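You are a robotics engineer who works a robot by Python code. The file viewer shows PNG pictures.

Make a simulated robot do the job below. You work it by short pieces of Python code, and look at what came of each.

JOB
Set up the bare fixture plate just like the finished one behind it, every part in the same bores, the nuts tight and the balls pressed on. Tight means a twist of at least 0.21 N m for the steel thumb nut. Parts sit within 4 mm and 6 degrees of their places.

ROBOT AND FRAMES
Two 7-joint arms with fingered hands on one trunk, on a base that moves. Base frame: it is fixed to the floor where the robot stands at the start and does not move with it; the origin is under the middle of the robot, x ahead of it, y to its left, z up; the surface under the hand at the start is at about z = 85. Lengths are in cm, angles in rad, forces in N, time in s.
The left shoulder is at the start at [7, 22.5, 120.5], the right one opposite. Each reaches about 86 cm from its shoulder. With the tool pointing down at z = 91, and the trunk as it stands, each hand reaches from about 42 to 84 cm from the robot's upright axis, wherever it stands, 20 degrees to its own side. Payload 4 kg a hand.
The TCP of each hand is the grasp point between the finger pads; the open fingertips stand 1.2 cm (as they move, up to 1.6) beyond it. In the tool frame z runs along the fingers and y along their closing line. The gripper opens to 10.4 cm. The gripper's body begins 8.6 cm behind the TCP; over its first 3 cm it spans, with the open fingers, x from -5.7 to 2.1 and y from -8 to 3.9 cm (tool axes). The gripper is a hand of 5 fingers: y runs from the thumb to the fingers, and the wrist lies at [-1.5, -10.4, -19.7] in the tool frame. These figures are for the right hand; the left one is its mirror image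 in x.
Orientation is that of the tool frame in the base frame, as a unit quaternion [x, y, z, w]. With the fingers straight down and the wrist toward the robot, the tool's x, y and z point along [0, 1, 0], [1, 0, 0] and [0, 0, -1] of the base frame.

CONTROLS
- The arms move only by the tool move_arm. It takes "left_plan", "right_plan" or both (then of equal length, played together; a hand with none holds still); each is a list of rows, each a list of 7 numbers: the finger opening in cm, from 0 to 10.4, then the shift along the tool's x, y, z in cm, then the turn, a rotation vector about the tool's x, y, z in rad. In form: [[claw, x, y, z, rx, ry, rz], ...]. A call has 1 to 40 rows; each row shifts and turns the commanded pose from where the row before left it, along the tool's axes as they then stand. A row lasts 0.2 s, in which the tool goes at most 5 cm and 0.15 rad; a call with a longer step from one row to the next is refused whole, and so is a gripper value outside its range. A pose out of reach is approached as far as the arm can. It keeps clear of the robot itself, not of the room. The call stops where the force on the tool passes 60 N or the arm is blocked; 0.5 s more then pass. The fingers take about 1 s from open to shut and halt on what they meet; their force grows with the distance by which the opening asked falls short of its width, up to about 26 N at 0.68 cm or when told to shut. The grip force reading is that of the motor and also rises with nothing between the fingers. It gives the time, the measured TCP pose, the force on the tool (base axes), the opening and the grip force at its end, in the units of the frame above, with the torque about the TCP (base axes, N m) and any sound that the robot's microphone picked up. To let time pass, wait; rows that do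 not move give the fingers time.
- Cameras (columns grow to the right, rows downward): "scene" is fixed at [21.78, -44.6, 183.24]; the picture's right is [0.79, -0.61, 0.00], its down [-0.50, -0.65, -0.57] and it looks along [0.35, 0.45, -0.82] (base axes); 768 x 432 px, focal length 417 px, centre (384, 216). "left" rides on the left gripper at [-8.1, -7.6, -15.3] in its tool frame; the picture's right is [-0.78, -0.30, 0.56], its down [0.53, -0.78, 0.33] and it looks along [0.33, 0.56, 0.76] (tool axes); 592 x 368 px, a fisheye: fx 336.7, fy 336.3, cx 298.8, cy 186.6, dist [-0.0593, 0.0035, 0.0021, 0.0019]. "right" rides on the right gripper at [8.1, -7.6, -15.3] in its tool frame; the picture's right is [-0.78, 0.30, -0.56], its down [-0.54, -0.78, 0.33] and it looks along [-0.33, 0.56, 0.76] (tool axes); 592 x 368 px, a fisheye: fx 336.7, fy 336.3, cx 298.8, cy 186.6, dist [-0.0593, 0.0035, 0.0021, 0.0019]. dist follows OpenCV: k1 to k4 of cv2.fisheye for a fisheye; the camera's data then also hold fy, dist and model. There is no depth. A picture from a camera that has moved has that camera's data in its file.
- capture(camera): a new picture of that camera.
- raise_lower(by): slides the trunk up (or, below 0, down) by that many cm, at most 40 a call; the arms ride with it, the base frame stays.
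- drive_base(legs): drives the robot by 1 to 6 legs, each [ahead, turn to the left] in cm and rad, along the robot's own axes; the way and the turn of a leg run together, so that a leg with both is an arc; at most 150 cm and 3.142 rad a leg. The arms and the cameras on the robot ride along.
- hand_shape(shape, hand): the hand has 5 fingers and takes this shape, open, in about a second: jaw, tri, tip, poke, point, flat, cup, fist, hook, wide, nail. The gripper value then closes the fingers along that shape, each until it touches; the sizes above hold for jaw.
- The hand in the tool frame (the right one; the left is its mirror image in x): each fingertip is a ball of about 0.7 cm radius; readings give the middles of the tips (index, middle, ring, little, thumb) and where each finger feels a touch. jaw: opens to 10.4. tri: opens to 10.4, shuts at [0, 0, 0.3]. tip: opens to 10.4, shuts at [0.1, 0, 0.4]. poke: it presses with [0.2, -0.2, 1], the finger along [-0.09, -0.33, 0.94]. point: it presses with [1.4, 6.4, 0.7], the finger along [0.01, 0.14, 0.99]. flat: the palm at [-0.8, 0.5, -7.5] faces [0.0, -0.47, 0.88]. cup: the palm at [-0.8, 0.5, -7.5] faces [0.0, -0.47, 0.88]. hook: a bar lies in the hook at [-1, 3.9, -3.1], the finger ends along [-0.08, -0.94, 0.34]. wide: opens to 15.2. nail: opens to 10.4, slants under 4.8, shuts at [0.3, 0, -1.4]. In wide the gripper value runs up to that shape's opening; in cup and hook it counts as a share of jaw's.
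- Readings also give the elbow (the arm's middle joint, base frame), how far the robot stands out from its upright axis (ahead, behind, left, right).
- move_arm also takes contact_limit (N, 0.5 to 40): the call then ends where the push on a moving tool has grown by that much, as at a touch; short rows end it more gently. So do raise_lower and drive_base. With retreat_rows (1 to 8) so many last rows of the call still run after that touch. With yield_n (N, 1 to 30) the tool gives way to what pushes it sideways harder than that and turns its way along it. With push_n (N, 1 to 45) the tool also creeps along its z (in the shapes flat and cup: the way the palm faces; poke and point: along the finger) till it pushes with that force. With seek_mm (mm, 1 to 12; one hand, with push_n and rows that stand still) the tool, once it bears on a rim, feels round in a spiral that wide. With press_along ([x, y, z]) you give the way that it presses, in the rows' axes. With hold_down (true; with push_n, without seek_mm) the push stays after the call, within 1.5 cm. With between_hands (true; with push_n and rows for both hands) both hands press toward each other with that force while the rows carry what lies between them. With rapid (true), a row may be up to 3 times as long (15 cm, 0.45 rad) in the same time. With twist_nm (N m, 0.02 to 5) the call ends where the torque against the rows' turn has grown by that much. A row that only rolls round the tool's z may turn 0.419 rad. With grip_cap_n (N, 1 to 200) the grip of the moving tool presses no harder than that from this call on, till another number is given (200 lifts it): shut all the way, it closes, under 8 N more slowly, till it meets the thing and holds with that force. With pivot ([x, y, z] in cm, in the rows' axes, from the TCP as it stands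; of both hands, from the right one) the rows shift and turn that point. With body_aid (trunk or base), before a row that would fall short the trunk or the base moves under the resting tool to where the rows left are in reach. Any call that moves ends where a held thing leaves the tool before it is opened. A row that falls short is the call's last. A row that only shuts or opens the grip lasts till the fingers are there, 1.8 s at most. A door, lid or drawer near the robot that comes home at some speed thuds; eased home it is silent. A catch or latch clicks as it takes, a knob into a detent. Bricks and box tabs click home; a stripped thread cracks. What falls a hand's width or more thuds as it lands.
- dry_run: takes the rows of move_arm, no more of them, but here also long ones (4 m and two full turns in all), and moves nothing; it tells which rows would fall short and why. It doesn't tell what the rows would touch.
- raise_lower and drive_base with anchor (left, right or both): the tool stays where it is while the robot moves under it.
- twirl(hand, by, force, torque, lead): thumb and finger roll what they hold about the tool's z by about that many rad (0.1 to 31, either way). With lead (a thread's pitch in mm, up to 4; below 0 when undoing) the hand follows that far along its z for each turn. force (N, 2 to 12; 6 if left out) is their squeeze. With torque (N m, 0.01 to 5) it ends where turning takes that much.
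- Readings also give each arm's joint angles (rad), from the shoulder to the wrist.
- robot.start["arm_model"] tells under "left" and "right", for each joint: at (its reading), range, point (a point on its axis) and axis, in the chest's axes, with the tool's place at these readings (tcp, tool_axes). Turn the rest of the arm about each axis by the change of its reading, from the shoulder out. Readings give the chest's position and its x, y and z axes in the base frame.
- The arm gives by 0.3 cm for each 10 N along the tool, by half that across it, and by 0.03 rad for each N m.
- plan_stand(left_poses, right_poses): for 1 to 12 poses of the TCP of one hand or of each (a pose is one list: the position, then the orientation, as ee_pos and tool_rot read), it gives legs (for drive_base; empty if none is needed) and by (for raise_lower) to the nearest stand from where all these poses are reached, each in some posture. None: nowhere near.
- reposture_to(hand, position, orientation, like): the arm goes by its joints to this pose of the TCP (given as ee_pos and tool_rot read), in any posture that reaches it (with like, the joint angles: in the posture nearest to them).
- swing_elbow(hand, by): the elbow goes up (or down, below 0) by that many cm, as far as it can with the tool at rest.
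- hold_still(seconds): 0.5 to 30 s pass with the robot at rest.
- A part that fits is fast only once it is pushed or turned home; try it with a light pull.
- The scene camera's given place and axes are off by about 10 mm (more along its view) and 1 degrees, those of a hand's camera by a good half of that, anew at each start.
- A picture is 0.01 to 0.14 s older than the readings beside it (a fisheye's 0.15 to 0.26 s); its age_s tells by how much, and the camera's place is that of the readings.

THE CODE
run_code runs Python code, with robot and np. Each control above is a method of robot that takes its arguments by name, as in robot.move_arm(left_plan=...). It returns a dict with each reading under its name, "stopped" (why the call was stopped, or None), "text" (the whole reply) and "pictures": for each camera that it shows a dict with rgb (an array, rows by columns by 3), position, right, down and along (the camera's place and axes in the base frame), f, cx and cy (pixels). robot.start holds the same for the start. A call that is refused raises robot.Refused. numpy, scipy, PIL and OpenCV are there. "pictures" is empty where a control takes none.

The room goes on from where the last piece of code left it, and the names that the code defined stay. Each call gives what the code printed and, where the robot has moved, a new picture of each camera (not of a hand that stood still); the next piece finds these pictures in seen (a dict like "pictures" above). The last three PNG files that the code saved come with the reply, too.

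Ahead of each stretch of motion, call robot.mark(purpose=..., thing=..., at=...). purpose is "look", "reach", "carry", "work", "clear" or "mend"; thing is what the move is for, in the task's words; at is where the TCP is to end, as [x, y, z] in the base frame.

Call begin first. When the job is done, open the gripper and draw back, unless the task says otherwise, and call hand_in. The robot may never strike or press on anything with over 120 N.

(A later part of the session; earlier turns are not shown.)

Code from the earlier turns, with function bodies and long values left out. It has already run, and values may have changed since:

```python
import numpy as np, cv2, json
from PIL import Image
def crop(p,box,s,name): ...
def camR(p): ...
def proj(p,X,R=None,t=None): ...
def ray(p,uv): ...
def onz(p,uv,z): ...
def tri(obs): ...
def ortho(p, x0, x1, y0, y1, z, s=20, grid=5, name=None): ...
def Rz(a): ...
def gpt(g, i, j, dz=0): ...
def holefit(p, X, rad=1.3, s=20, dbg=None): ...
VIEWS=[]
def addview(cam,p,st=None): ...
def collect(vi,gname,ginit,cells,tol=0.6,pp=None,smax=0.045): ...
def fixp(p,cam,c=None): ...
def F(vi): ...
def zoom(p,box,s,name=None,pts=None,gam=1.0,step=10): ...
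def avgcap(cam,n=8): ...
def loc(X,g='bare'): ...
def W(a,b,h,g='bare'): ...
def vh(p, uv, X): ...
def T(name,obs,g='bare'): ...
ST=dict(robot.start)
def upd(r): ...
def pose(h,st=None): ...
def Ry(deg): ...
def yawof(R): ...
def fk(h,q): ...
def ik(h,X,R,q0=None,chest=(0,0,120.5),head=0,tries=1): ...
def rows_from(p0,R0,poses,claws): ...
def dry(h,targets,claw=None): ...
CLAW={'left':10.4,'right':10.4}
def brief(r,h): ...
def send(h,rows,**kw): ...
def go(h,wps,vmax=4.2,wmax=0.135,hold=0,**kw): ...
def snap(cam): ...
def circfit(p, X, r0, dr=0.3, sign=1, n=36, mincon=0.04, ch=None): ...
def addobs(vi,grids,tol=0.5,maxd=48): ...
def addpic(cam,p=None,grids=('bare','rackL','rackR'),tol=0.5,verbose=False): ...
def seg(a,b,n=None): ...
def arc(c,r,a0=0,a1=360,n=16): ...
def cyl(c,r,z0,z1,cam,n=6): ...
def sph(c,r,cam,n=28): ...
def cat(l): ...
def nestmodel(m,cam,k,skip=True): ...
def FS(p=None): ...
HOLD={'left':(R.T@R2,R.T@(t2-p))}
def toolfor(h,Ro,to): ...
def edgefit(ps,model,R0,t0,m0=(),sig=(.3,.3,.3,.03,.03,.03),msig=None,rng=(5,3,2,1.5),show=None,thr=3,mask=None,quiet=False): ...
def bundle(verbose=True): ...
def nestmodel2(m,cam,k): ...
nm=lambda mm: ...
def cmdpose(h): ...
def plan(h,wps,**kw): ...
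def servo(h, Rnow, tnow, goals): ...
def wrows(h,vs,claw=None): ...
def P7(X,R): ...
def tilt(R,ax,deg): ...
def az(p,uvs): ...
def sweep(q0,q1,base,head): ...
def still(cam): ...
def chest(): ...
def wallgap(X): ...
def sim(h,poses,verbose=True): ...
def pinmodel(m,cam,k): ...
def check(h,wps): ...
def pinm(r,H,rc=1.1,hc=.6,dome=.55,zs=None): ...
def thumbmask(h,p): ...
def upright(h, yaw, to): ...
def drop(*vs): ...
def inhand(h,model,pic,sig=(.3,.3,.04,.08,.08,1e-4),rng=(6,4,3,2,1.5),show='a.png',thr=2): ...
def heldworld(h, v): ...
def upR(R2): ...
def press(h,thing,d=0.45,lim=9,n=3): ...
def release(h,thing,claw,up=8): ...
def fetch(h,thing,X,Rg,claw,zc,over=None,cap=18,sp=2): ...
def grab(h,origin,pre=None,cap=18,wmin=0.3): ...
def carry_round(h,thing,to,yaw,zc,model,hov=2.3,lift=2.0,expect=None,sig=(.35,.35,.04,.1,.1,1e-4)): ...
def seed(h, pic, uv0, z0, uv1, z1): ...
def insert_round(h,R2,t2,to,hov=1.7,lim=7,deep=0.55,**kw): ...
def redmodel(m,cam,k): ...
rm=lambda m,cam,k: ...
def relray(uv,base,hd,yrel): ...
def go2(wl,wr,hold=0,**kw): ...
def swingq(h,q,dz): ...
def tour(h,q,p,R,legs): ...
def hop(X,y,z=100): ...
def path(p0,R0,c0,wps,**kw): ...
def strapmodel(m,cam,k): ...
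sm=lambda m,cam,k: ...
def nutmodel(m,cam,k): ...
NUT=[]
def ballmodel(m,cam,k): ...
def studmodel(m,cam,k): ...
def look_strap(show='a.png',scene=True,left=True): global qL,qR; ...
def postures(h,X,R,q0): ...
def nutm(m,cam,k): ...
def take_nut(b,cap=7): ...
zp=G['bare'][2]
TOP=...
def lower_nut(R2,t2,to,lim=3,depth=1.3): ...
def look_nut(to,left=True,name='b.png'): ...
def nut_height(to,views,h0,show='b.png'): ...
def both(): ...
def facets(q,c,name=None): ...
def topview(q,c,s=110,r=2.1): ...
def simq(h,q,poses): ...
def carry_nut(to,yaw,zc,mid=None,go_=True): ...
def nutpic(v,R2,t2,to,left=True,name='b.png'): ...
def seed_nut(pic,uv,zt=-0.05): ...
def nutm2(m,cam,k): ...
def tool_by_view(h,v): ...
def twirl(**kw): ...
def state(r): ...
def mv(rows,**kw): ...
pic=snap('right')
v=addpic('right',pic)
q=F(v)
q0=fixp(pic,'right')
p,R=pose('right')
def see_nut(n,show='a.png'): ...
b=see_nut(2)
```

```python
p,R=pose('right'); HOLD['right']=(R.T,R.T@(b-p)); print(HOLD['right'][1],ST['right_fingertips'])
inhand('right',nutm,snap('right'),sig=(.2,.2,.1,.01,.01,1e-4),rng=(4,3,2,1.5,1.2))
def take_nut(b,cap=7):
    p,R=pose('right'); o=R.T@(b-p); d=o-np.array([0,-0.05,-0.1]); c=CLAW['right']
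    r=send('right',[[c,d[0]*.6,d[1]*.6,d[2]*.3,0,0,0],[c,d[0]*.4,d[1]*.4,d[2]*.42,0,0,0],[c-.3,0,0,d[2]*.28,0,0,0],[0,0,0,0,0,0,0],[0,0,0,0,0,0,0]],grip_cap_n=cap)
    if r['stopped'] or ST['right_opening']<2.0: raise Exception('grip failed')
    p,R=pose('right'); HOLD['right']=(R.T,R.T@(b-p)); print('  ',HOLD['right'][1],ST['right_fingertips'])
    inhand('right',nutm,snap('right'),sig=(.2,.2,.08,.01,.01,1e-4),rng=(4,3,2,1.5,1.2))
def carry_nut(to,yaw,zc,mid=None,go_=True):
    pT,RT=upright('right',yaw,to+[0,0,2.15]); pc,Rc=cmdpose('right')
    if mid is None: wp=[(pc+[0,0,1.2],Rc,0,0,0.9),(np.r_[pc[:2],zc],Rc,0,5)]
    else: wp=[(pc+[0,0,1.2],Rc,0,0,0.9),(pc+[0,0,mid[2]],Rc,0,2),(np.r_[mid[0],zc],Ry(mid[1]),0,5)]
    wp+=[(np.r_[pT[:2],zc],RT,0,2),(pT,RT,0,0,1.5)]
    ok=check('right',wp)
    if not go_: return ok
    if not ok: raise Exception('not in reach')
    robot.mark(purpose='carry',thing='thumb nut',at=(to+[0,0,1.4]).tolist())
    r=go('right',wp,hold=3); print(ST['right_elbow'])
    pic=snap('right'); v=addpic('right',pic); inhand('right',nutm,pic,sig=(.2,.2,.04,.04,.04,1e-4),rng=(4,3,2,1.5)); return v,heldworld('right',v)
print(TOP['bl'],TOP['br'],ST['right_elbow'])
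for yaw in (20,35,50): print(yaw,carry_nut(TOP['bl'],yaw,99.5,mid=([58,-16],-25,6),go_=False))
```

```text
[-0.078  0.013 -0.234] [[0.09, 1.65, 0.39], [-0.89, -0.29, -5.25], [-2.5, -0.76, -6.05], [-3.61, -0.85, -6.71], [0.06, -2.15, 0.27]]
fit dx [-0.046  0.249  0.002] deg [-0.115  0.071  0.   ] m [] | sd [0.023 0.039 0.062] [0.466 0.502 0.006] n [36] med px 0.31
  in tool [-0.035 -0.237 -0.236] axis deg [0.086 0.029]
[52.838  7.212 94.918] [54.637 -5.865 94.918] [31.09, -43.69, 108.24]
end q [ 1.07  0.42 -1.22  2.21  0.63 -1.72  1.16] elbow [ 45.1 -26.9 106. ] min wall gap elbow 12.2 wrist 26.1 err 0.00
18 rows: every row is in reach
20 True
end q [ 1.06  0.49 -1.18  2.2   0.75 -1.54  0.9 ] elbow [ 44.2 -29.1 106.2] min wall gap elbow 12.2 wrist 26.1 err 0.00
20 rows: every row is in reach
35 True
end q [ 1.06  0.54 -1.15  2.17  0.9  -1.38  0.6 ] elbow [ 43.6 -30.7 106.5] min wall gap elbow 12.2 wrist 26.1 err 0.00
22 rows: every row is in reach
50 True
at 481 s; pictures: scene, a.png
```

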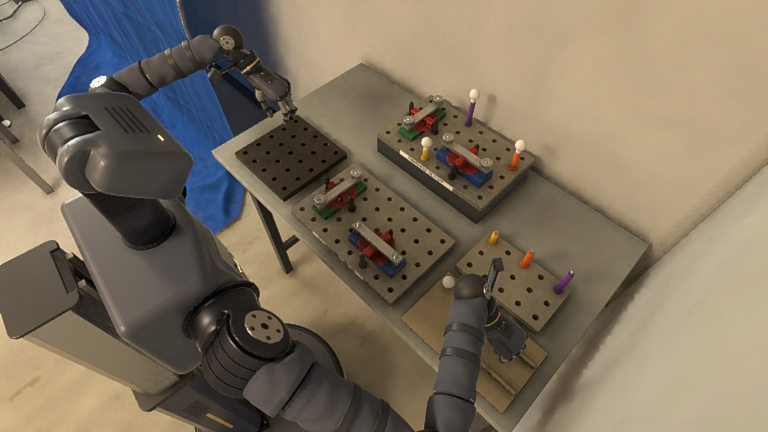

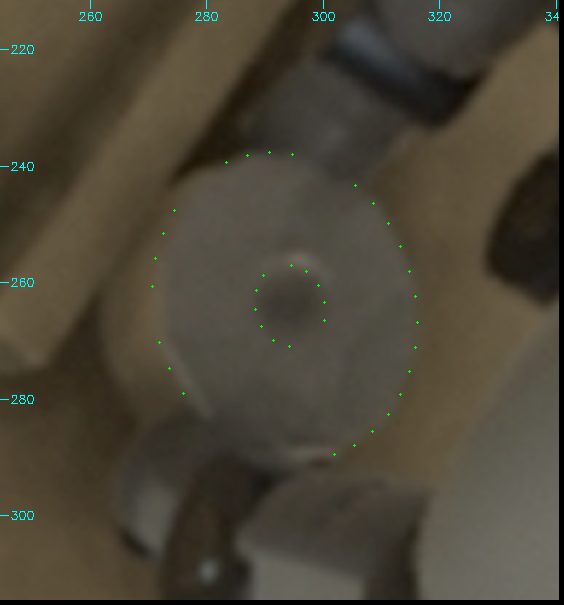

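```python
to=TOP['bl']
v,(R2,t2)=carry_nut(to,35,99.5,mid=([58,-16],-25,6))
print('stud top',loc(to))
def studpic(v,to,name='b.png'):
    q=F(v); P=np.vstack([cyl(to[:2],0.38,to[2]-1.8,to[2],q['position'],8)[0],arc(to-[0,0,1.82],0.5,n=16)[0],[to]])
    Image.fromarray(zoom(q,(225,215,345,315),8,gam=.7,pts=P)).save(name)
studpic(v,to)
```

```text
end q [ 1.06  0.49 -1.18  2.2   0.75 -1.54  0.9 ] elbow [ 44.2 -29.1 106.2] min wall gap elbow 12.2 wrist 26.1 err 0.00
20 rows: every row is in reach
right t486.0 pos [53.09  7.3  96.77] loc [ 5.22 18.35  9.56] yaw 34.82 tilt [0. 0.] F [-1.0, 0.2, 0.0] M [-0.02, 0.03, 0.01] open 2.12 gf 6.7  right_touch: [[0.0, 1.05, 0.38], -, -, -, [0.02, -1.53, 0.29]] | right joints allow a turn about the tool's z of: [1.92, -3.84]
[44.32, -29.31, 105.93]
view 51 {'bare': 13, 'rackL': 3, 'rackR': 0}
d [ 0.021  0.091  0.155 -0.001  0.001 -0.001]
fit dx [ 0.054  0.259 -0.024] deg [ 2.046 -6.03  -0.   ] m [] | sd [0.015 0.026 0.039] [0.751 0.745 0.006] n [40] med px 0.42
  in tool [ 0.105 -0.461 -0.212] axis deg [-6.267 -0.114]
  held at [ 4.822 18.589  9.645] lean deg [2.799 5.531]  shift by view [ 0.082 -0.111 -0.133]
stud top [ 4.952 18.404  7.713]
at 486 s; pictures: scene, right, a.png, b.png
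```

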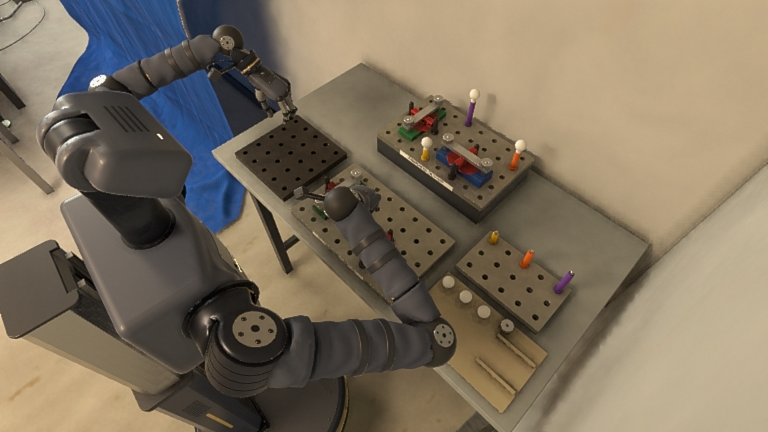

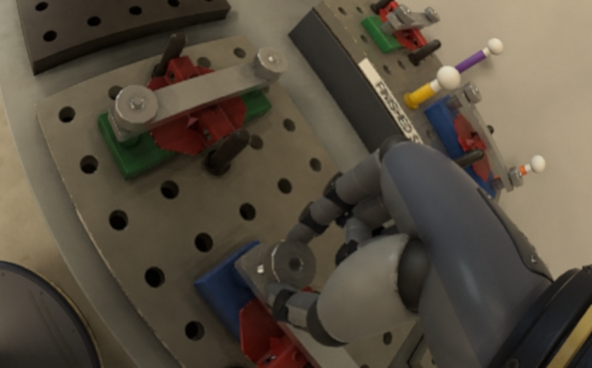

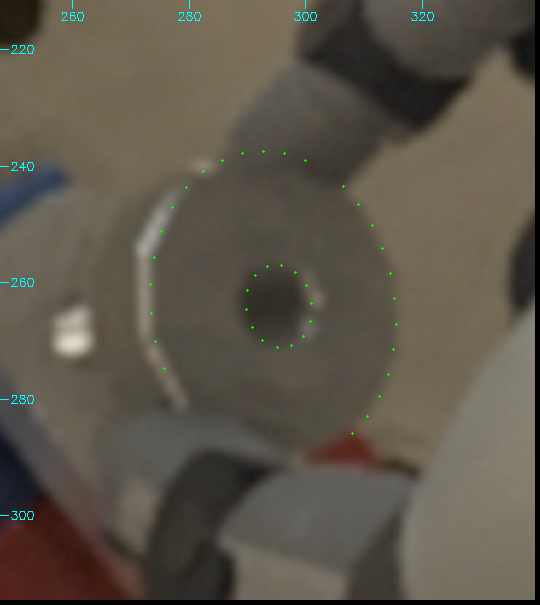

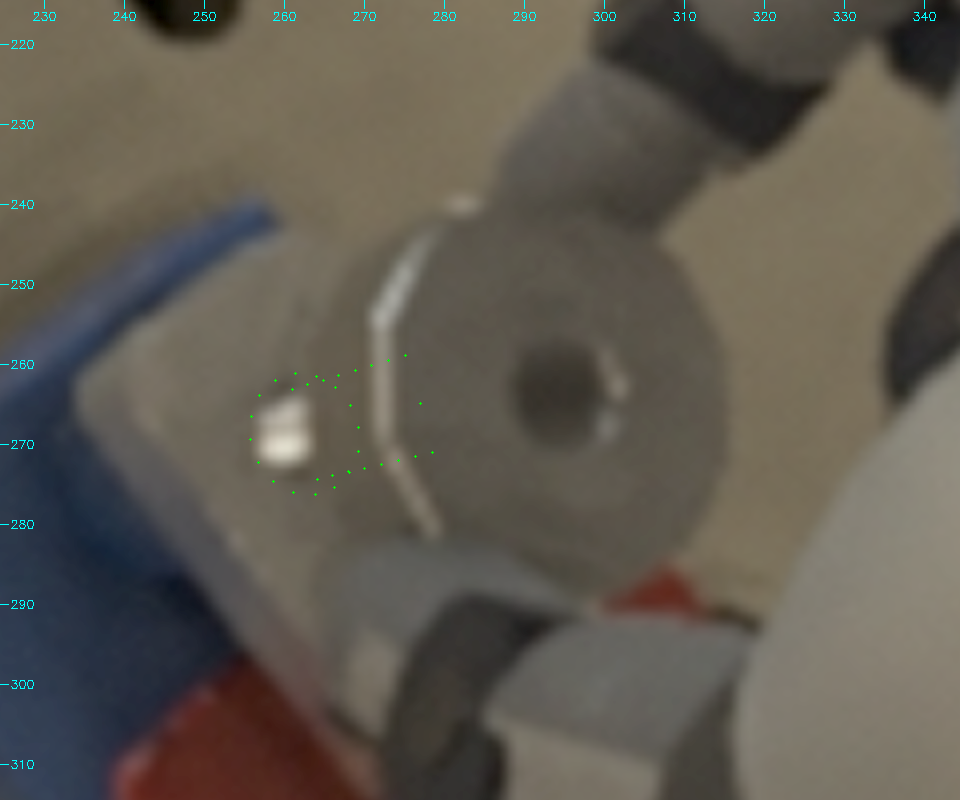

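```python
pic=VIEWS[v]['p']; p,R=pose('right'); print('cam in tool',R.T@(pic['position']-p))
HOLD['right']=(np.diag([1.,-1,-1]),HOLD['right'][1])
inhand('right',nutm,pic,sig=(.1,.1,.02,.01,.01,1e-4),rng=(2,1.5,1.2),show=None); R2,t2=heldworld('right',v)
def lower_nut(R2,t2,to,lim=3,depth=1.3):
    pc,Rc=cmdpose('right'); p,R=pose('right'); Q=Ry(yawof(R))@R.T
    tb=t2-0.8*R2[:,2]   # middle of the nut
    g=lambda dz:(to+[0,0,dz]+Q@(pc-tb),Q@Rc,0,0,0.3)
    r=go('right',[g(1.1),g(0.8-depth)],contact_limit=lim,hold=2)
    p,R=pose('right'); print('nut top over stud top %.2f'%((p+R@HOLD['right'][1])[2]-to[2])); return r
r=lower_nut(R2,t2,to,lim=2.5,depth=1.35)
pic=snap('right'); v=addpic('right',pic); inhand('right',nutm,pic,sig=(.2,.2,.1,.05,.05,1e-4),rng=(4,3,2,1.5)); R2,t2=heldworld('right',v); studpic(v,to)
```

```text
cam in tool [  8.332  -7.811 -15.26 ]
fit dx [ 0.071  0.011 -0.011] deg [ 0.399 -0.63   0.   ] m [] | sd [0.012 0.012 0.019] [0.482 0.421 0.006] n [38] med px 0.28
  in tool [ 0.176 -0.473 -0.201] axis deg [-0.63   0.399]
  held at [ 4.78  18.531  9.634] lean deg [0.661 0.29 ]  shift by view [ 0.082 -0.111 -0.133]
right t487.3 pos [53.26  7.59 96.55] loc [ 5.42 18.08  9.35] yaw 34.82 tilt [0. 0.] F [-1.1, 0.2, -0.5] M [0.02, -0.04, -0.02] open 2.12 gf 7.2 STOPPED: stopped in row 4 (right hand): the force on the tool changed by as much as was asked; the commanded pose now lies on the row's line, as far along as the tool got right_touch: [[-0.03, 1.14, 0.46], -, -, -, [-0.05, -1.57, 0.22]] | right joints allow a turn about the tool's z of: [1.92, -3.84] | stopped in row 4 (right hand): the force on the tool changed by as much as was asked; the commanded pose now lies on the row's line, as far along as the tool got
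nut top over stud top 1.83
view 52 {'bare': 14, 'rackL': 3, 'rackR': 0}
d [ 0.086 -0.102  0.051  0.     0.002  0.002]
fit dx [-0.18   0.096 -0.087] deg [ 1.136 -0.318 -0.   ] m [] | sd [0.047 0.04  0.086] [0.913 0.827 0.006] n [38] med px 0.25
  in tool [-0.003 -0.569 -0.113] axis deg [-0.949  1.534]
  held at [ 5.068 18.325  9.514] lean deg [1.698 0.171]  shift by view [0.145 0.045 0.057]
at 487 s; pictures: scene, a.png, b.png
```

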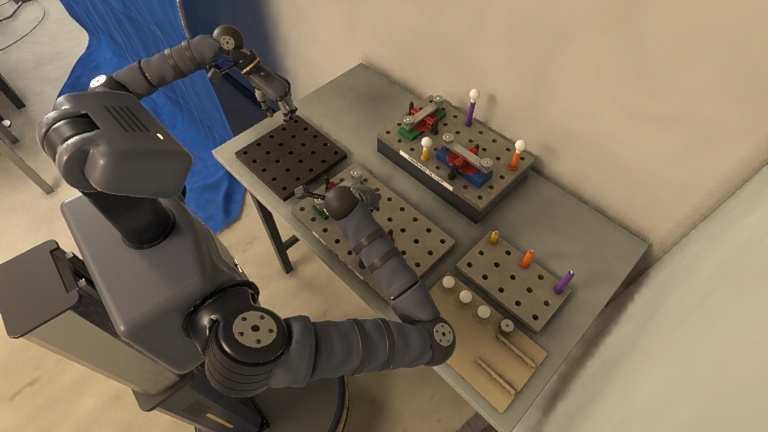

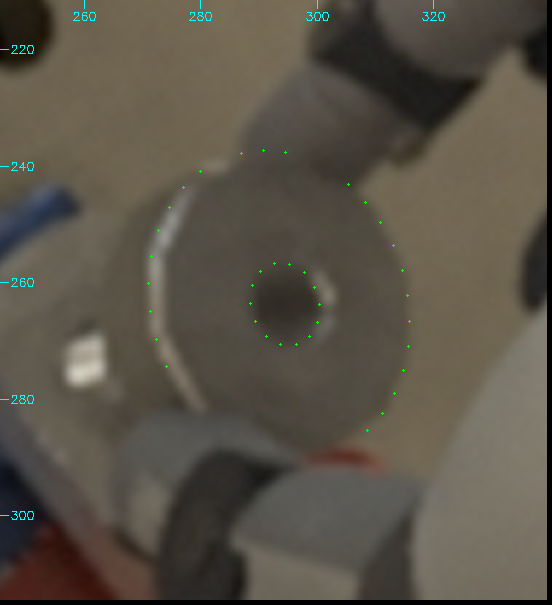

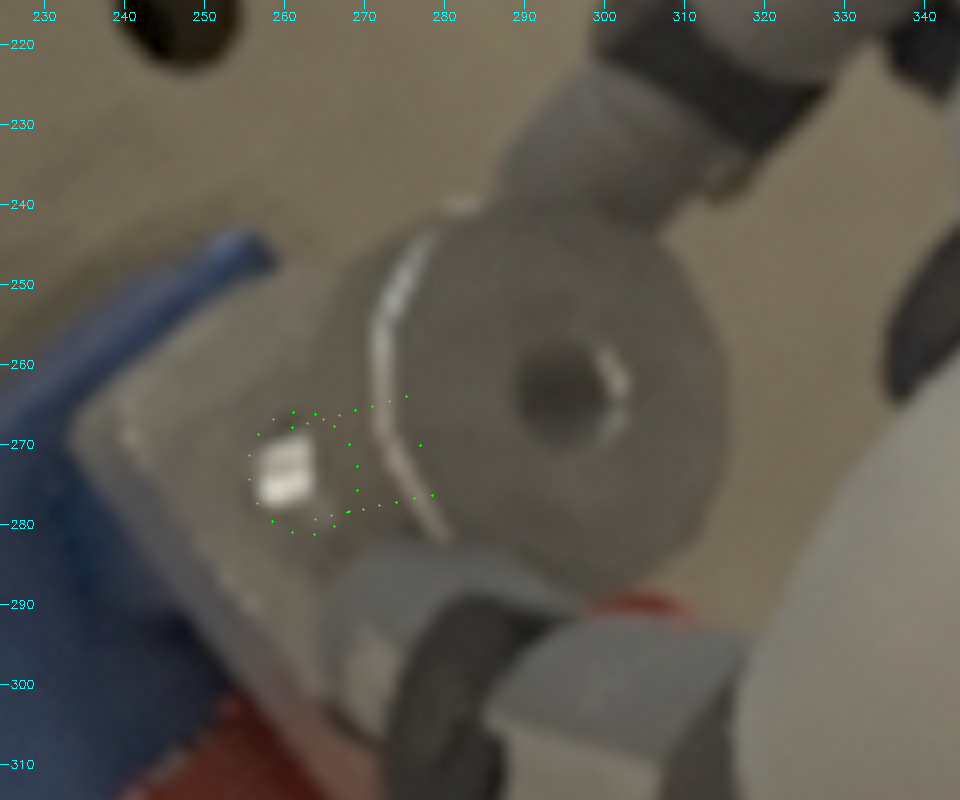

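```python
HOLD['right']=(np.diag([1.,-1,-1]),HOLD['right'][1])
inhand('right',nutm,pic,sig=(.1,.1,.03,.01,.01,1e-4),rng=(2,1.5,1.2),show=None); R2,t2=heldworld('right',v)
d=to-(t2-0.8*R2[:,2]); print(d)
r=send('right',wrows('right',[[d[0],d[1],-0.05],[0,0,-0.2],[0,0,-0.25],[0,0,-0.3],[0,0,-0.3],[0,0,-0.3],[0,0,0],[0,0,0]]),contact_limit=3.5)
pic=snap('right'); v=addpic('right',pic); inhand('right',nutm,pic,sig=(.2,.2,.1,.05,.05,1e-4),rng=(4,3,2,1.5)); R2,t2=heldworld('right',v); studpic(v,to)
```

```text
fit dx [-0.007 -0.01  -0.018] deg [ 0.434 -0.684 -0.   ] m [] | sd [0.017 0.016 0.028] [0.487 0.41  0.006] n [34] med px 0.22
  in tool [-0.01  -0.559 -0.095] axis deg [-0.684  0.434]
  held at [ 5.081 18.326  9.496] lean deg [0.6  0.44]  shift by view [0.145 0.045 0.057]
[-0.105 -0.101 -0.985]
right t489.1 pos [53.06  7.39 95.16] loc [ 5.2  18.26  7.95] yaw 34.82 tilt [0. 0.] F [0.4, 0.1, -0.1] M [0.02, -0.03, 0.01] open 2.11 gf 7.3  right_touch: [[0.0, 1.12, 0.43], -, -, -, [0.01, -1.59, 0.33]] | right joints allow a turn about the tool's z of: [1.92, -3.84]
view 53 {'bare': 13, 'rackL': 2, 'rackR': 0}
d [ 0.069  0.067 -0.02   0.001  0.002 -0.001]
fit dx [ 0.035 -0.262 -0.014] deg [ 0.71  -0.113 -0.   ] m [] | sd [0.045 0.037 0.08 ] [0.893 0.849 0.006] n [40] med px 0.30
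  in tool [ 0.025 -0.297 -0.079] axis deg [-0.798  1.144]
  held at [ 4.954 18.477  8.091] lean deg [1.263 0.136]  shift by view [ 0.047 -0.097  0.055]
at 489 s; pictures: scene, right, a.png, b.png
```

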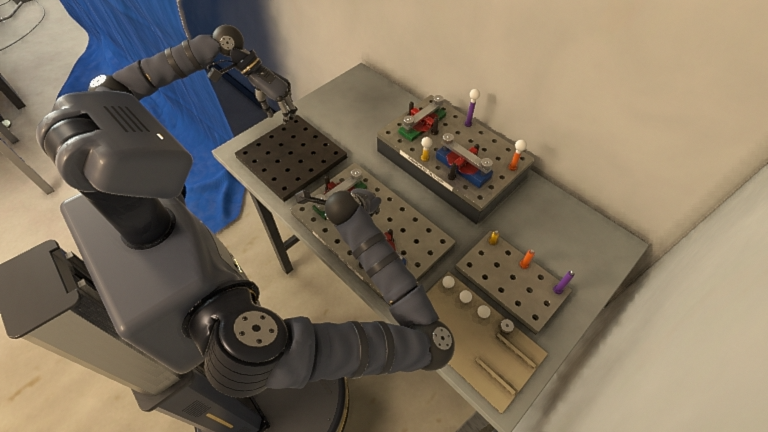

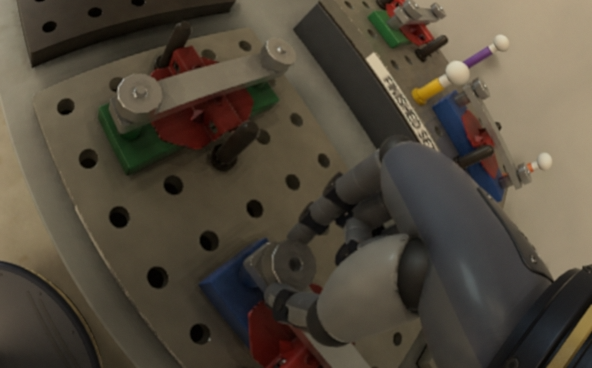

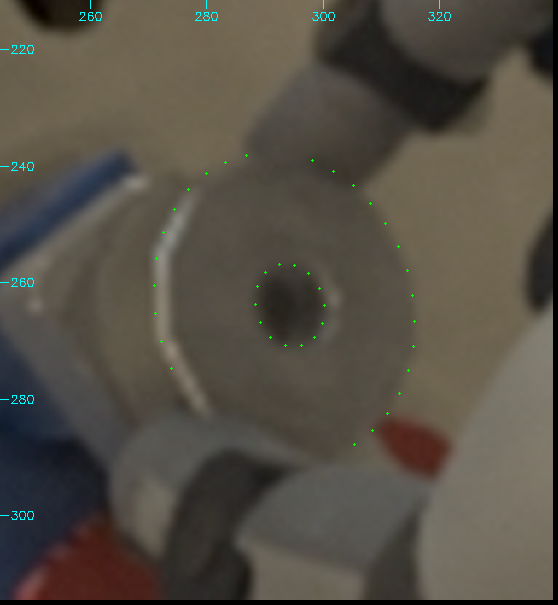

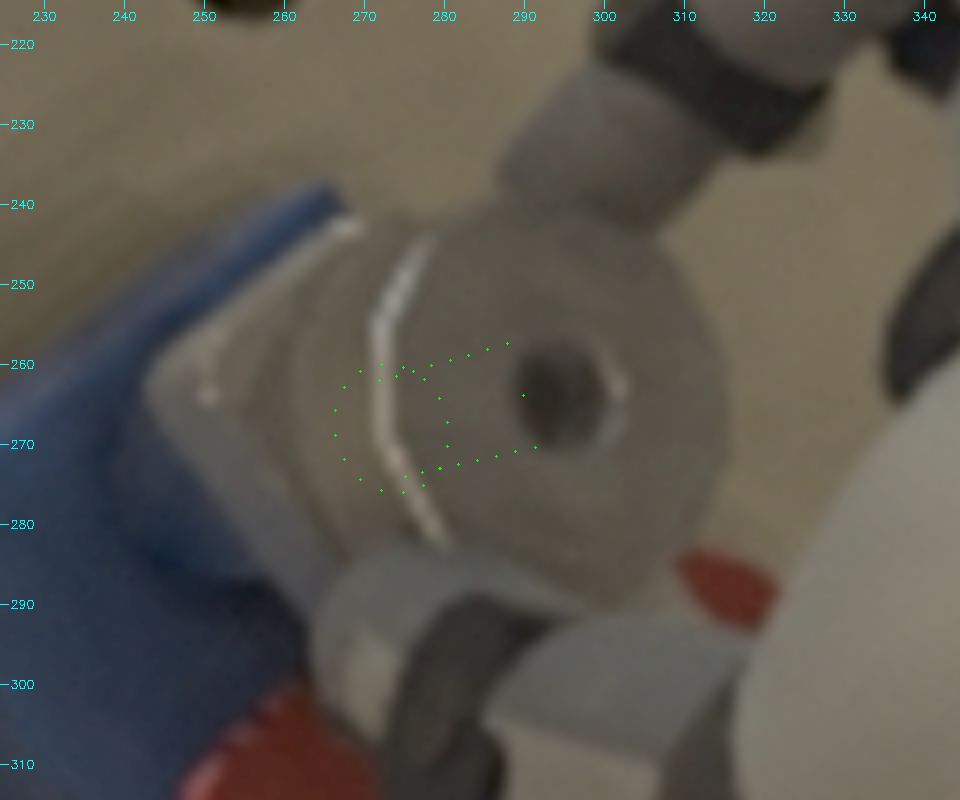

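```python
robot.mark(purpose='work',thing='thumb nut',at=(to+[0,0,-0.35]).tolist())
r=send('right',[[3.5,0,-0.2,0.1,0,0,0]])
r=twirl(by=19.5,force=6,lead=1.25,torque=0.25)
r=upd(robot.hold_still(seconds=0.5))
def nut_h1(to,h0,show='b.png'):
    pic=snap('right'); v=addpic('right',pic); q=F(v)
    _,t,_=edgefit([q],nutm,np.eye(3),np.r_[to[:2],zp+h0],sig=(.05,.05,.4,.003,.003,1e-4),rng=(4,3,2,1.5),show=show,mask=thumbmask('right',q)); pv,Rv=tool_by_view('right',v); print('nut top',loc(t),'in tool',Rv.T@(t-pv)); return v,t
v0,t0=nut_h1(to,7.5)
```

```text
right t489.8 pos [52.88  7.36 95.11] loc [ 5.01 18.27  7.91] yaw 34.82 tilt [ 0.05 -0.15] F [0.0, 1.1, 1.1] M [0.0, -0.01, 0.03] open 2.38 gf 0.0  right_touch: [[0.05, 1.23, 0.51], -, -, -, -] | right joints allow a turn about the tool's z of: [1.92, -3.84]
right t549.7 pos [52.96  7.36 94.77] loc [ 5.09 18.28  7.57] yaw 34.82 tilt [0. 0.] F [0.3, 0.1, 0.9] M [-0.03, 0.0, -0.03] open 3.09 gf 0.1  fingers rolled: 19.513 | strokes: 29
view 54 {'bare': 13, 'rackL': 1, 'rackR': 0}
d [-0.012 -0.068 -0.023 -0.001 -0.001  0.002]
fit dx [-0.015 -0.041 -0.006] deg [-0.005 -0.011 -0.   ] m [] | sd [0.033 0.013 0.049] [0.169 0.167 0.006] n [35] med px 0.26
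nut top [ 4.934 18.445  7.487] in tool [-0.14  -0.238  0.098]
at 550 s; pictures: scene, right, b.png
```

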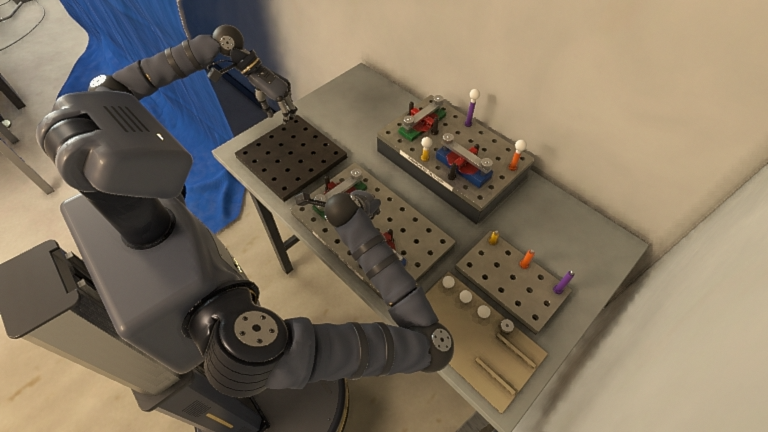

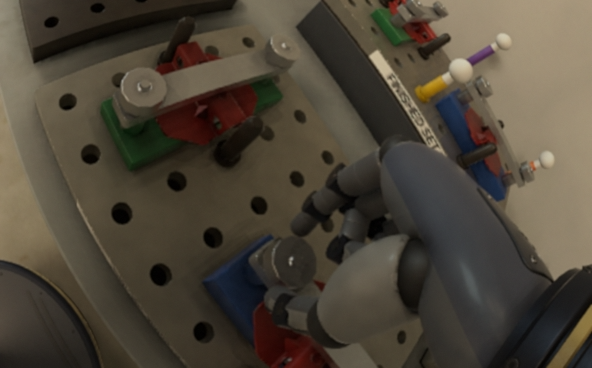

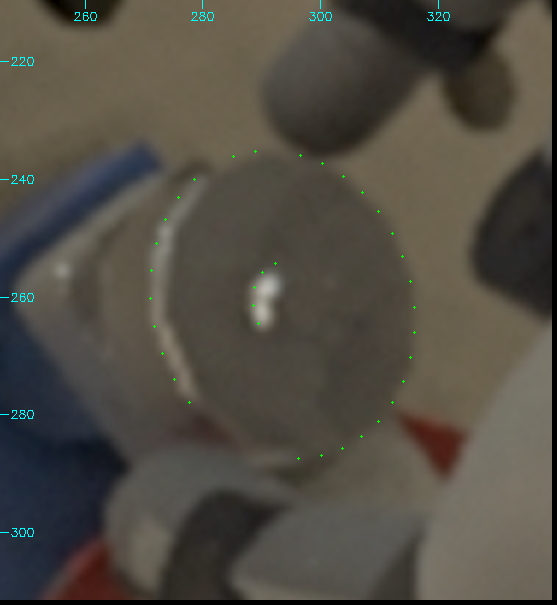

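```python
r=twirl(by=5,force=8,lead=1.25,torque=0.25)
r=upd(robot.hold_still(seconds=0.5))
v1,t1=nut_h1(to,7.45)
n=3; X=NUT[n]+[0,0,1.5]; pc,Rc=cmdpose('right')
for yaw in (-30,-45,-60):
    wp=[(pc+[0,0,1.5],Rc,3.8,1),(np.r_[pc[:2],99.3],Rc,4.2,3),(np.array([61,-16,99.]),Ry(-5),4.2,8),(np.r_[X[:2],94],Ry(yaw),4.2,3),(X,Ry(yaw),4.2,0,2.5)]
    print(yaw,check('right',wp))
```

```text
right t579.2 pos [52.89  7.3  94.49] loc [ 5.02 18.33  7.29] yaw 35.85 tilt [ 0.36 -0.05] F [-0.8, 0.3, -0.4] M [-0.02, 0.03, 0.01] open 4.44 gf 0.1 STOPPED: the twist at the wrist rose to the torque asked for fingers rolled: 4.712 | strokes: 7 | stopped: the twist at the wrist rose to the torque asked for
view 55 {'bare': 14, 'rackL': 1, 'rackR': 0}
d [-0.1    0.007  0.168  0.001  0.     0.   ]
fit dx [ 0.017 -0.046  0.122] deg [ 0.02   0.043 -0.   ] m [] | sd [0.037 0.012 0.051] [0.169 0.168 0.006] n [41] med px 0.44
nut top [ 4.966 18.453  7.564] in tool [-0.084 -0.23  -0.458]
end q [ 0.75  1.15 -0.91  1.79  0.65 -1.26  1.2 ] elbow [ 29.5 -45.1 110.2] min wall gap elbow 11.2 wrist 23.1 err 0.00
16 rows: every row is in reach
-30 True
end q [ 0.78  1.07 -0.91  1.77  0.58 -1.47  1.42] elbow [ 31.4 -43.7 108.9] min wall gap elbow 12.1 wrist 25.3 err 0.00
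17 rows: every row is in reach
-45 True
end q [ 0.82  0.98 -0.92  1.71  0.54 -1.67  1.62] elbow [ 33.5 -42.  107.7] min wall gap elbow 13.1 wrist 27.0 err 0.00
19 rows: every row is in reach
-60 True
at 580 s; pictures: scene, right, b.png
```

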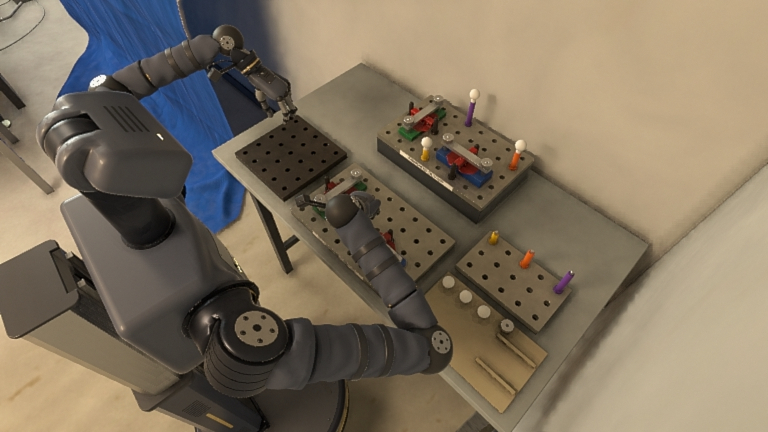

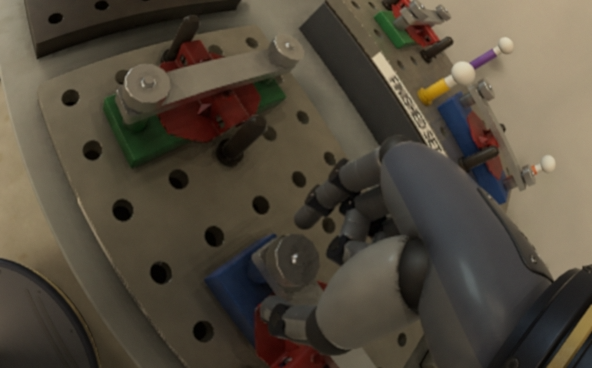

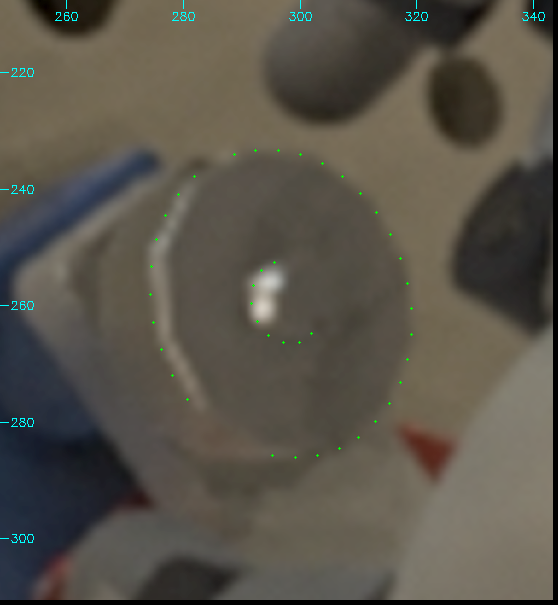

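```python
wp=[(pc+[0,0,1.5],Rc,4.2,1),(np.r_[pc[:2],99.3],Rc,4.2,3),(np.array([61,-16,99.]),Ry(-5),4.2,8),(np.r_[X[:2],94],Ry(-45),4.2,3),(X,Ry(-45),4.2,0,2.5)]
robot.mark(purpose='reach',thing='thumb nut',at=NUT[3].tolist())
NUT[3]=np.array([66.43,-33.92,87.15]); X=NUT[3]+[0,0,1.5]; wp[-2]=(np.r_[X[:2],94],Ry(-45),4.2,3); wp[-1]=(X,Ry(-45),4.2,0,2.5)
r=go('right',wp,hold=3); print(ST['right_elbow'],wallgap(np.array(ST['right_elbow'])),ST['right_joint angles'])
b=see_nut(3)
```

```text
right t583.7 pos [ 66.6  -34.06  88.68] loc [13.28 61.11  1.47] yaw -45.08 tilt [-0.26  0.02] F [0.0, 0.6, -0.1] M [-0.03, 0.02, -0.02] open 4.34 gf 0.1  right joints allow a turn about the tool's z of: [2.094, -3.665]
[31.66, -43.52, 109.05] 12.839507999999993 [0.789, 1.061, -0.915, 1.752, 0.579, -1.468, 1.415]
fit dx [-0.174 -0.066 -0.108] deg [0.004 0.002 0.   ] m [] | sd [0.007 0.037 0.058] [0.114 0.114 0.006] n [44] med px 0.19
nut in tool [-0.186 -0.29   1.639] [12.945 60.99  -0.164]
at 584 s; pictures: scene, right, a.png
```

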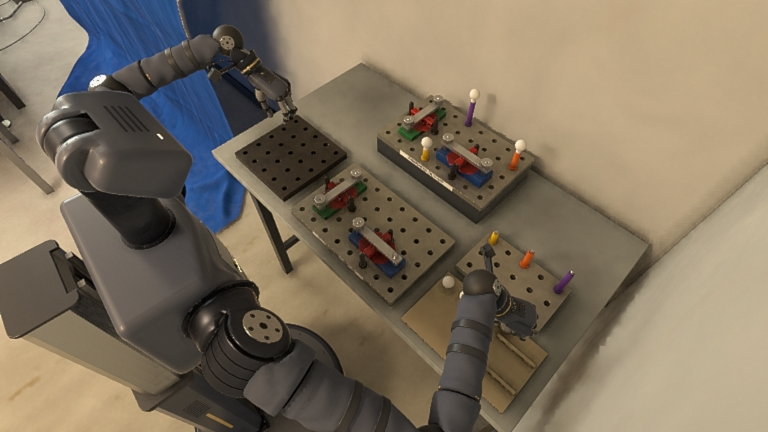

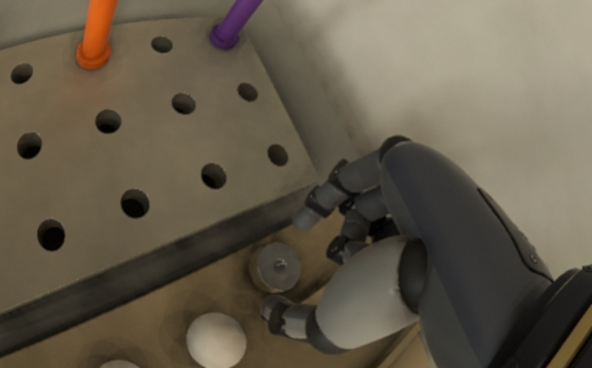

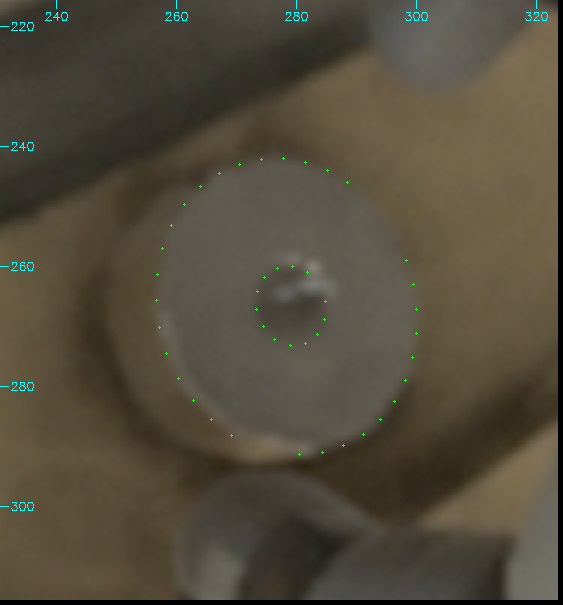

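```python
MOUNT={'right':np.array([8.1,-7.6,-15.3]),'left':np.array([-8.1,-7.6,-15.3])}
def picpose(h,pic):
    R=pose(h)[1]; return pic['position']-R@MOUNT[h],R
pic=snap('right'); pp,R=picpose('right',pic); p,_=pose('right'); print('nut in tool by camera only',R.T@(b-pp),'ST diff',R.T@(pp-p))
b2=p+(b-pp)
take_nut(b2)
to=TOP['br']
for yaw in (20,35): print(yaw,carry_nut(to,yaw,99.5,mid=([60,-20],-15,6),go_=False))
```

```text
nut in tool by camera only [-0.036 -0.177  1.477] ST diff [-0.15  -0.113  0.163]
right t586.2 pos [ 66.35 -33.81  86.86] loc [13.06 60.83 -0.35] yaw -45.08 tilt [-0.26  0.02] F [0.6, 0.7, -0.1] M [0.0, -0.01, 0.0] open 2.54 gf 6.5  right_touch: [[0.14, 1.32, 0.39], -, -, -, [-0.06, -1.46, 0.36]] | right joints allow a turn about the tool's z of: [2.094, -3.665]
   [-0.041  0.17  -0.344] [[0.02, 1.85, 0.43], [-0.82, -0.36, -5.33], [-2.54, -0.68, -6.09], [-3.64, -0.67, -6.67], [0.07, -2.09, 0.39]]
fit dx [-0.13   0.124 -0.056] deg [ 0.274 -0.039  0.   ] m [] | sd [0.008 0.038 0.053] [0.424 0.5   0.006] n [38] med px 0.27
  in tool [-0.046 -0.009 -0.288] axis deg [-0.389 -0.027]
end q [ 0.93  0.86 -1.01  2.34  0.77 -1.52  0.94] elbow [ 37.2 -39.3 107.5] min wall gap elbow 11.9 wrist 25.3 err 0.00
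15 rows: every row is in reach
20 True
end q [ 0.92  0.92 -0.98  2.3   0.93 -1.33  0.64] elbow [ 35.8 -40.8 108.4] min wall gap elbow 11.9 wrist 25.3 err 0.00
17 rows: every row is in reach
35 True
at 586 s; pictures: scene, right, a.png
```

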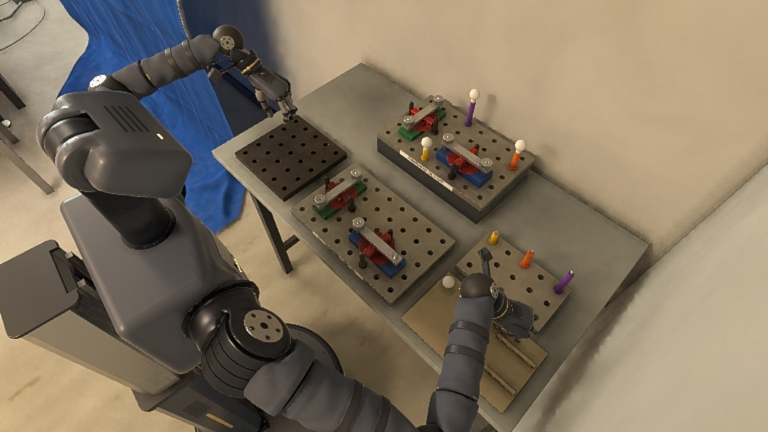

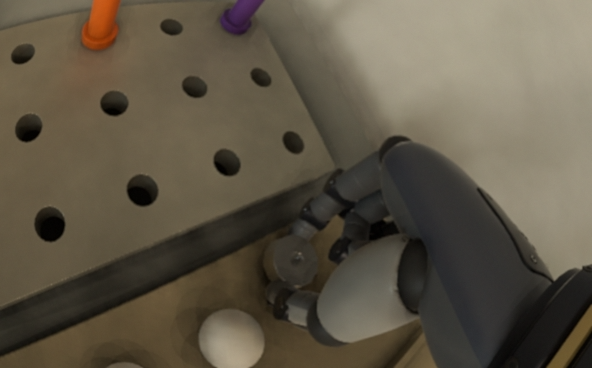

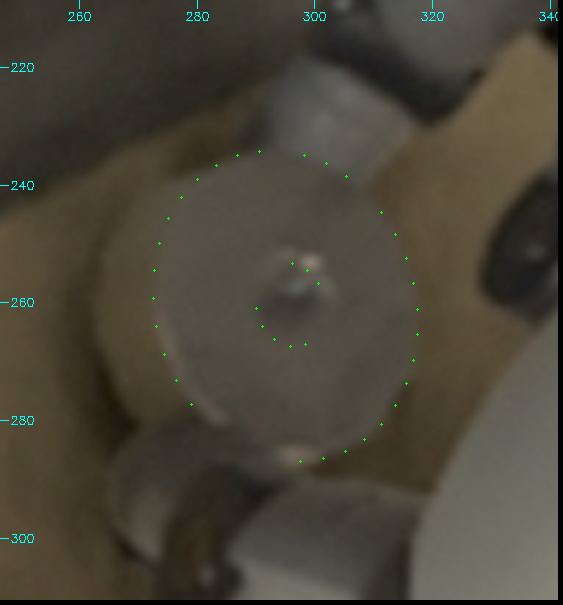

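```python
v,(R2,t2)=carry_nut(to,30,99.5,mid=([60,-20],-15,6))
pic=VIEWS[v]['p']
HOLD['right']=(np.diag([1.,-1,-1]),HOLD['right'][1])
inhand('right',nutm,pic,sig=(.1,.1,.04,.015,.015,1e-4),rng=(2,1.5,1.2)); R2,t2=heldworld('right',v)
print('stud top',loc(to)); studpic(v,to)
```

```text
end q [ 0.92  0.9  -0.99  2.32  0.87 -1.39  0.74] elbow [ 36.2 -40.4 108.1] min wall gap elbow 11.9 wrist 25.3 err 0.00
16 rows: every row is in reach
right t590.2 pos [54.64 -5.98 96.73] loc [ 5.04 31.72  9.52] yaw 30.00 tilt [-0.02 -0.26] F [0.7, -0.3, -0.4] M [0.01, 0.0, 0.04] open 2.44 gf 7.1  right_touch: [[0.07, 1.42, 0.32], -, -, -, [-0.14, -1.42, 0.26]] | right joints allow a turn about the tool's z of: [1.92, -3.84]
[36.08, -40.45, 108.08]
view 56 {'bare': 19, 'rackL': 0, 'rackR': 0}
d [-0.056  0.018  0.025 -0.     0.001 -0.002]
fit dx [ 0.018  0.027 -0.027] deg [1.092 0.378 0.   ] m [] | sd [0.01  0.028 0.039] [0.516 1.006 0.006] n [43] med px 0.41
  in tool [-0.014 -0.015 -0.262] axis deg [-0.893  1.013]
  held at [ 5.011 31.735  9.737] lean deg [1.323 0.091]  shift by view [-0.019 -0.    -0.048]
fit dx [-0.006 -0.022 -0.027] deg [ 0.382 -0.539 -0.   ] m [] | sd [0.02  0.019 0.036] [0.629 0.53  0.006] n [40] med px 0.30
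  in tool [-0.02   0.007 -0.235] axis deg [-0.539  0.382]
  held at [ 5.033 31.732  9.71 ] lean deg [0.605 0.007]  shift by view [-0.019 -0.    -0.048]
stud top [ 5.05  31.605  7.711]
at 590 s; pictures: scene, right, a.png, b.png
```

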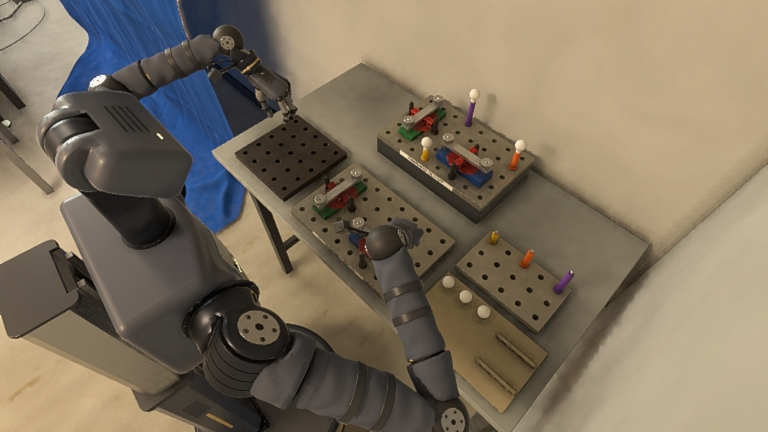

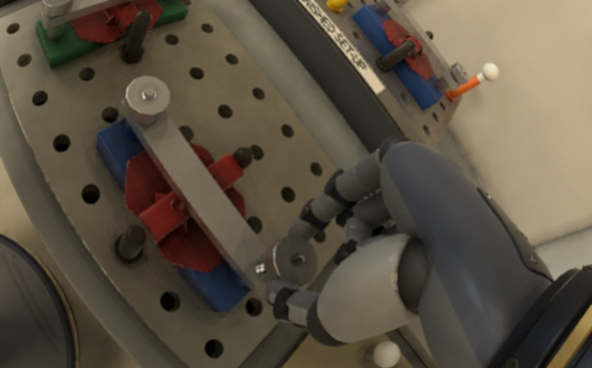

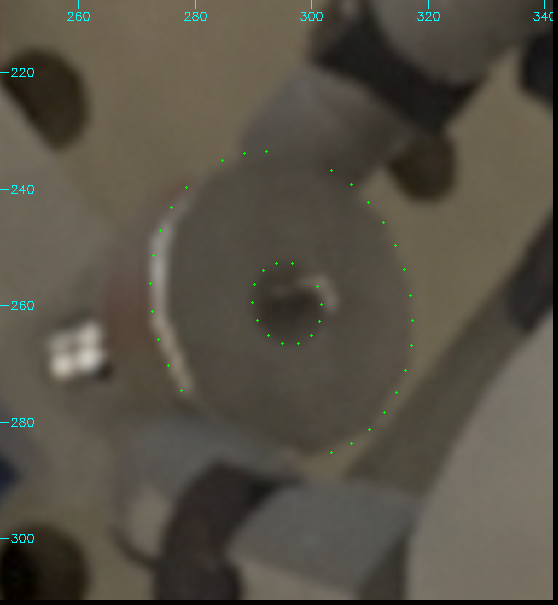

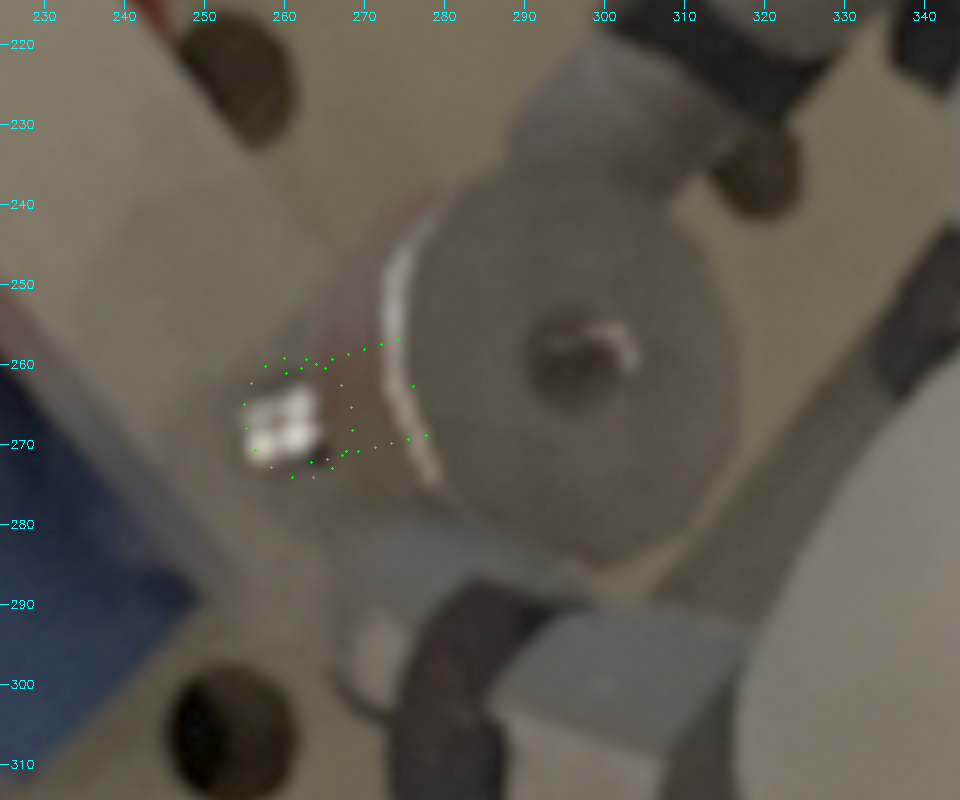

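```python
d=to-(t2-0.8*R2[:,2]); print(d)
r=send('right',wrows('right',[[d[0],d[1],-0.15],[0,0,-0.25],[0,0,-0.25],[0,0,-0.35],[0,0,-0.35],[0,0,-0.33],[0,0,0],[0,0,0]]),contact_limit=3.5)
pic=snap('right'); v=addpic('right',pic); inhand('right',nutm,pic,sig=(.2,.2,.1,.05,.05,1e-4),rng=(4,3,2,1.5)); R2,t2=heldworld('right',v); studpic(v,to)
```

```text
[ 0.008  0.129 -1.199]
right t592.2 pos [54.66 -5.8  95.11] loc [ 5.08 31.54  7.9 ] yaw 30.00 tilt [-0.02 -0.26] F [-2.3, -1.9, -0.6] M [-0.02, 0.01, 0.0] open 2.45 gf 6.8  right_touch: [[0.13, 1.27, 0.36], -, -, -, [-0.13, -1.57, 0.36]] | right joints allow a turn about the tool's z of: [1.92, -3.84]
view 57 {'bare': 19, 'rackL': 0, 'rackR': 0}
d [-0.015  0.053  0.029 -0.     0.001 -0.001]
fit dx [-0.14  -0.019 -0.17 ] deg [ 1.698 -3.694 -0.   ] m [] | sd [0.046 0.037 0.081] [0.897 0.797 0.006] n [41] med px 0.40
  in tool [-0.159  0.024 -0.063] axis deg [-4.228  2.078]
  held at [ 5.157 31.733  7.933] lean deg [3.555 2.787]  shift by view [ 0.    -0.052 -0.036]
at 592 s; pictures: scene, right, a.png, b.png
```

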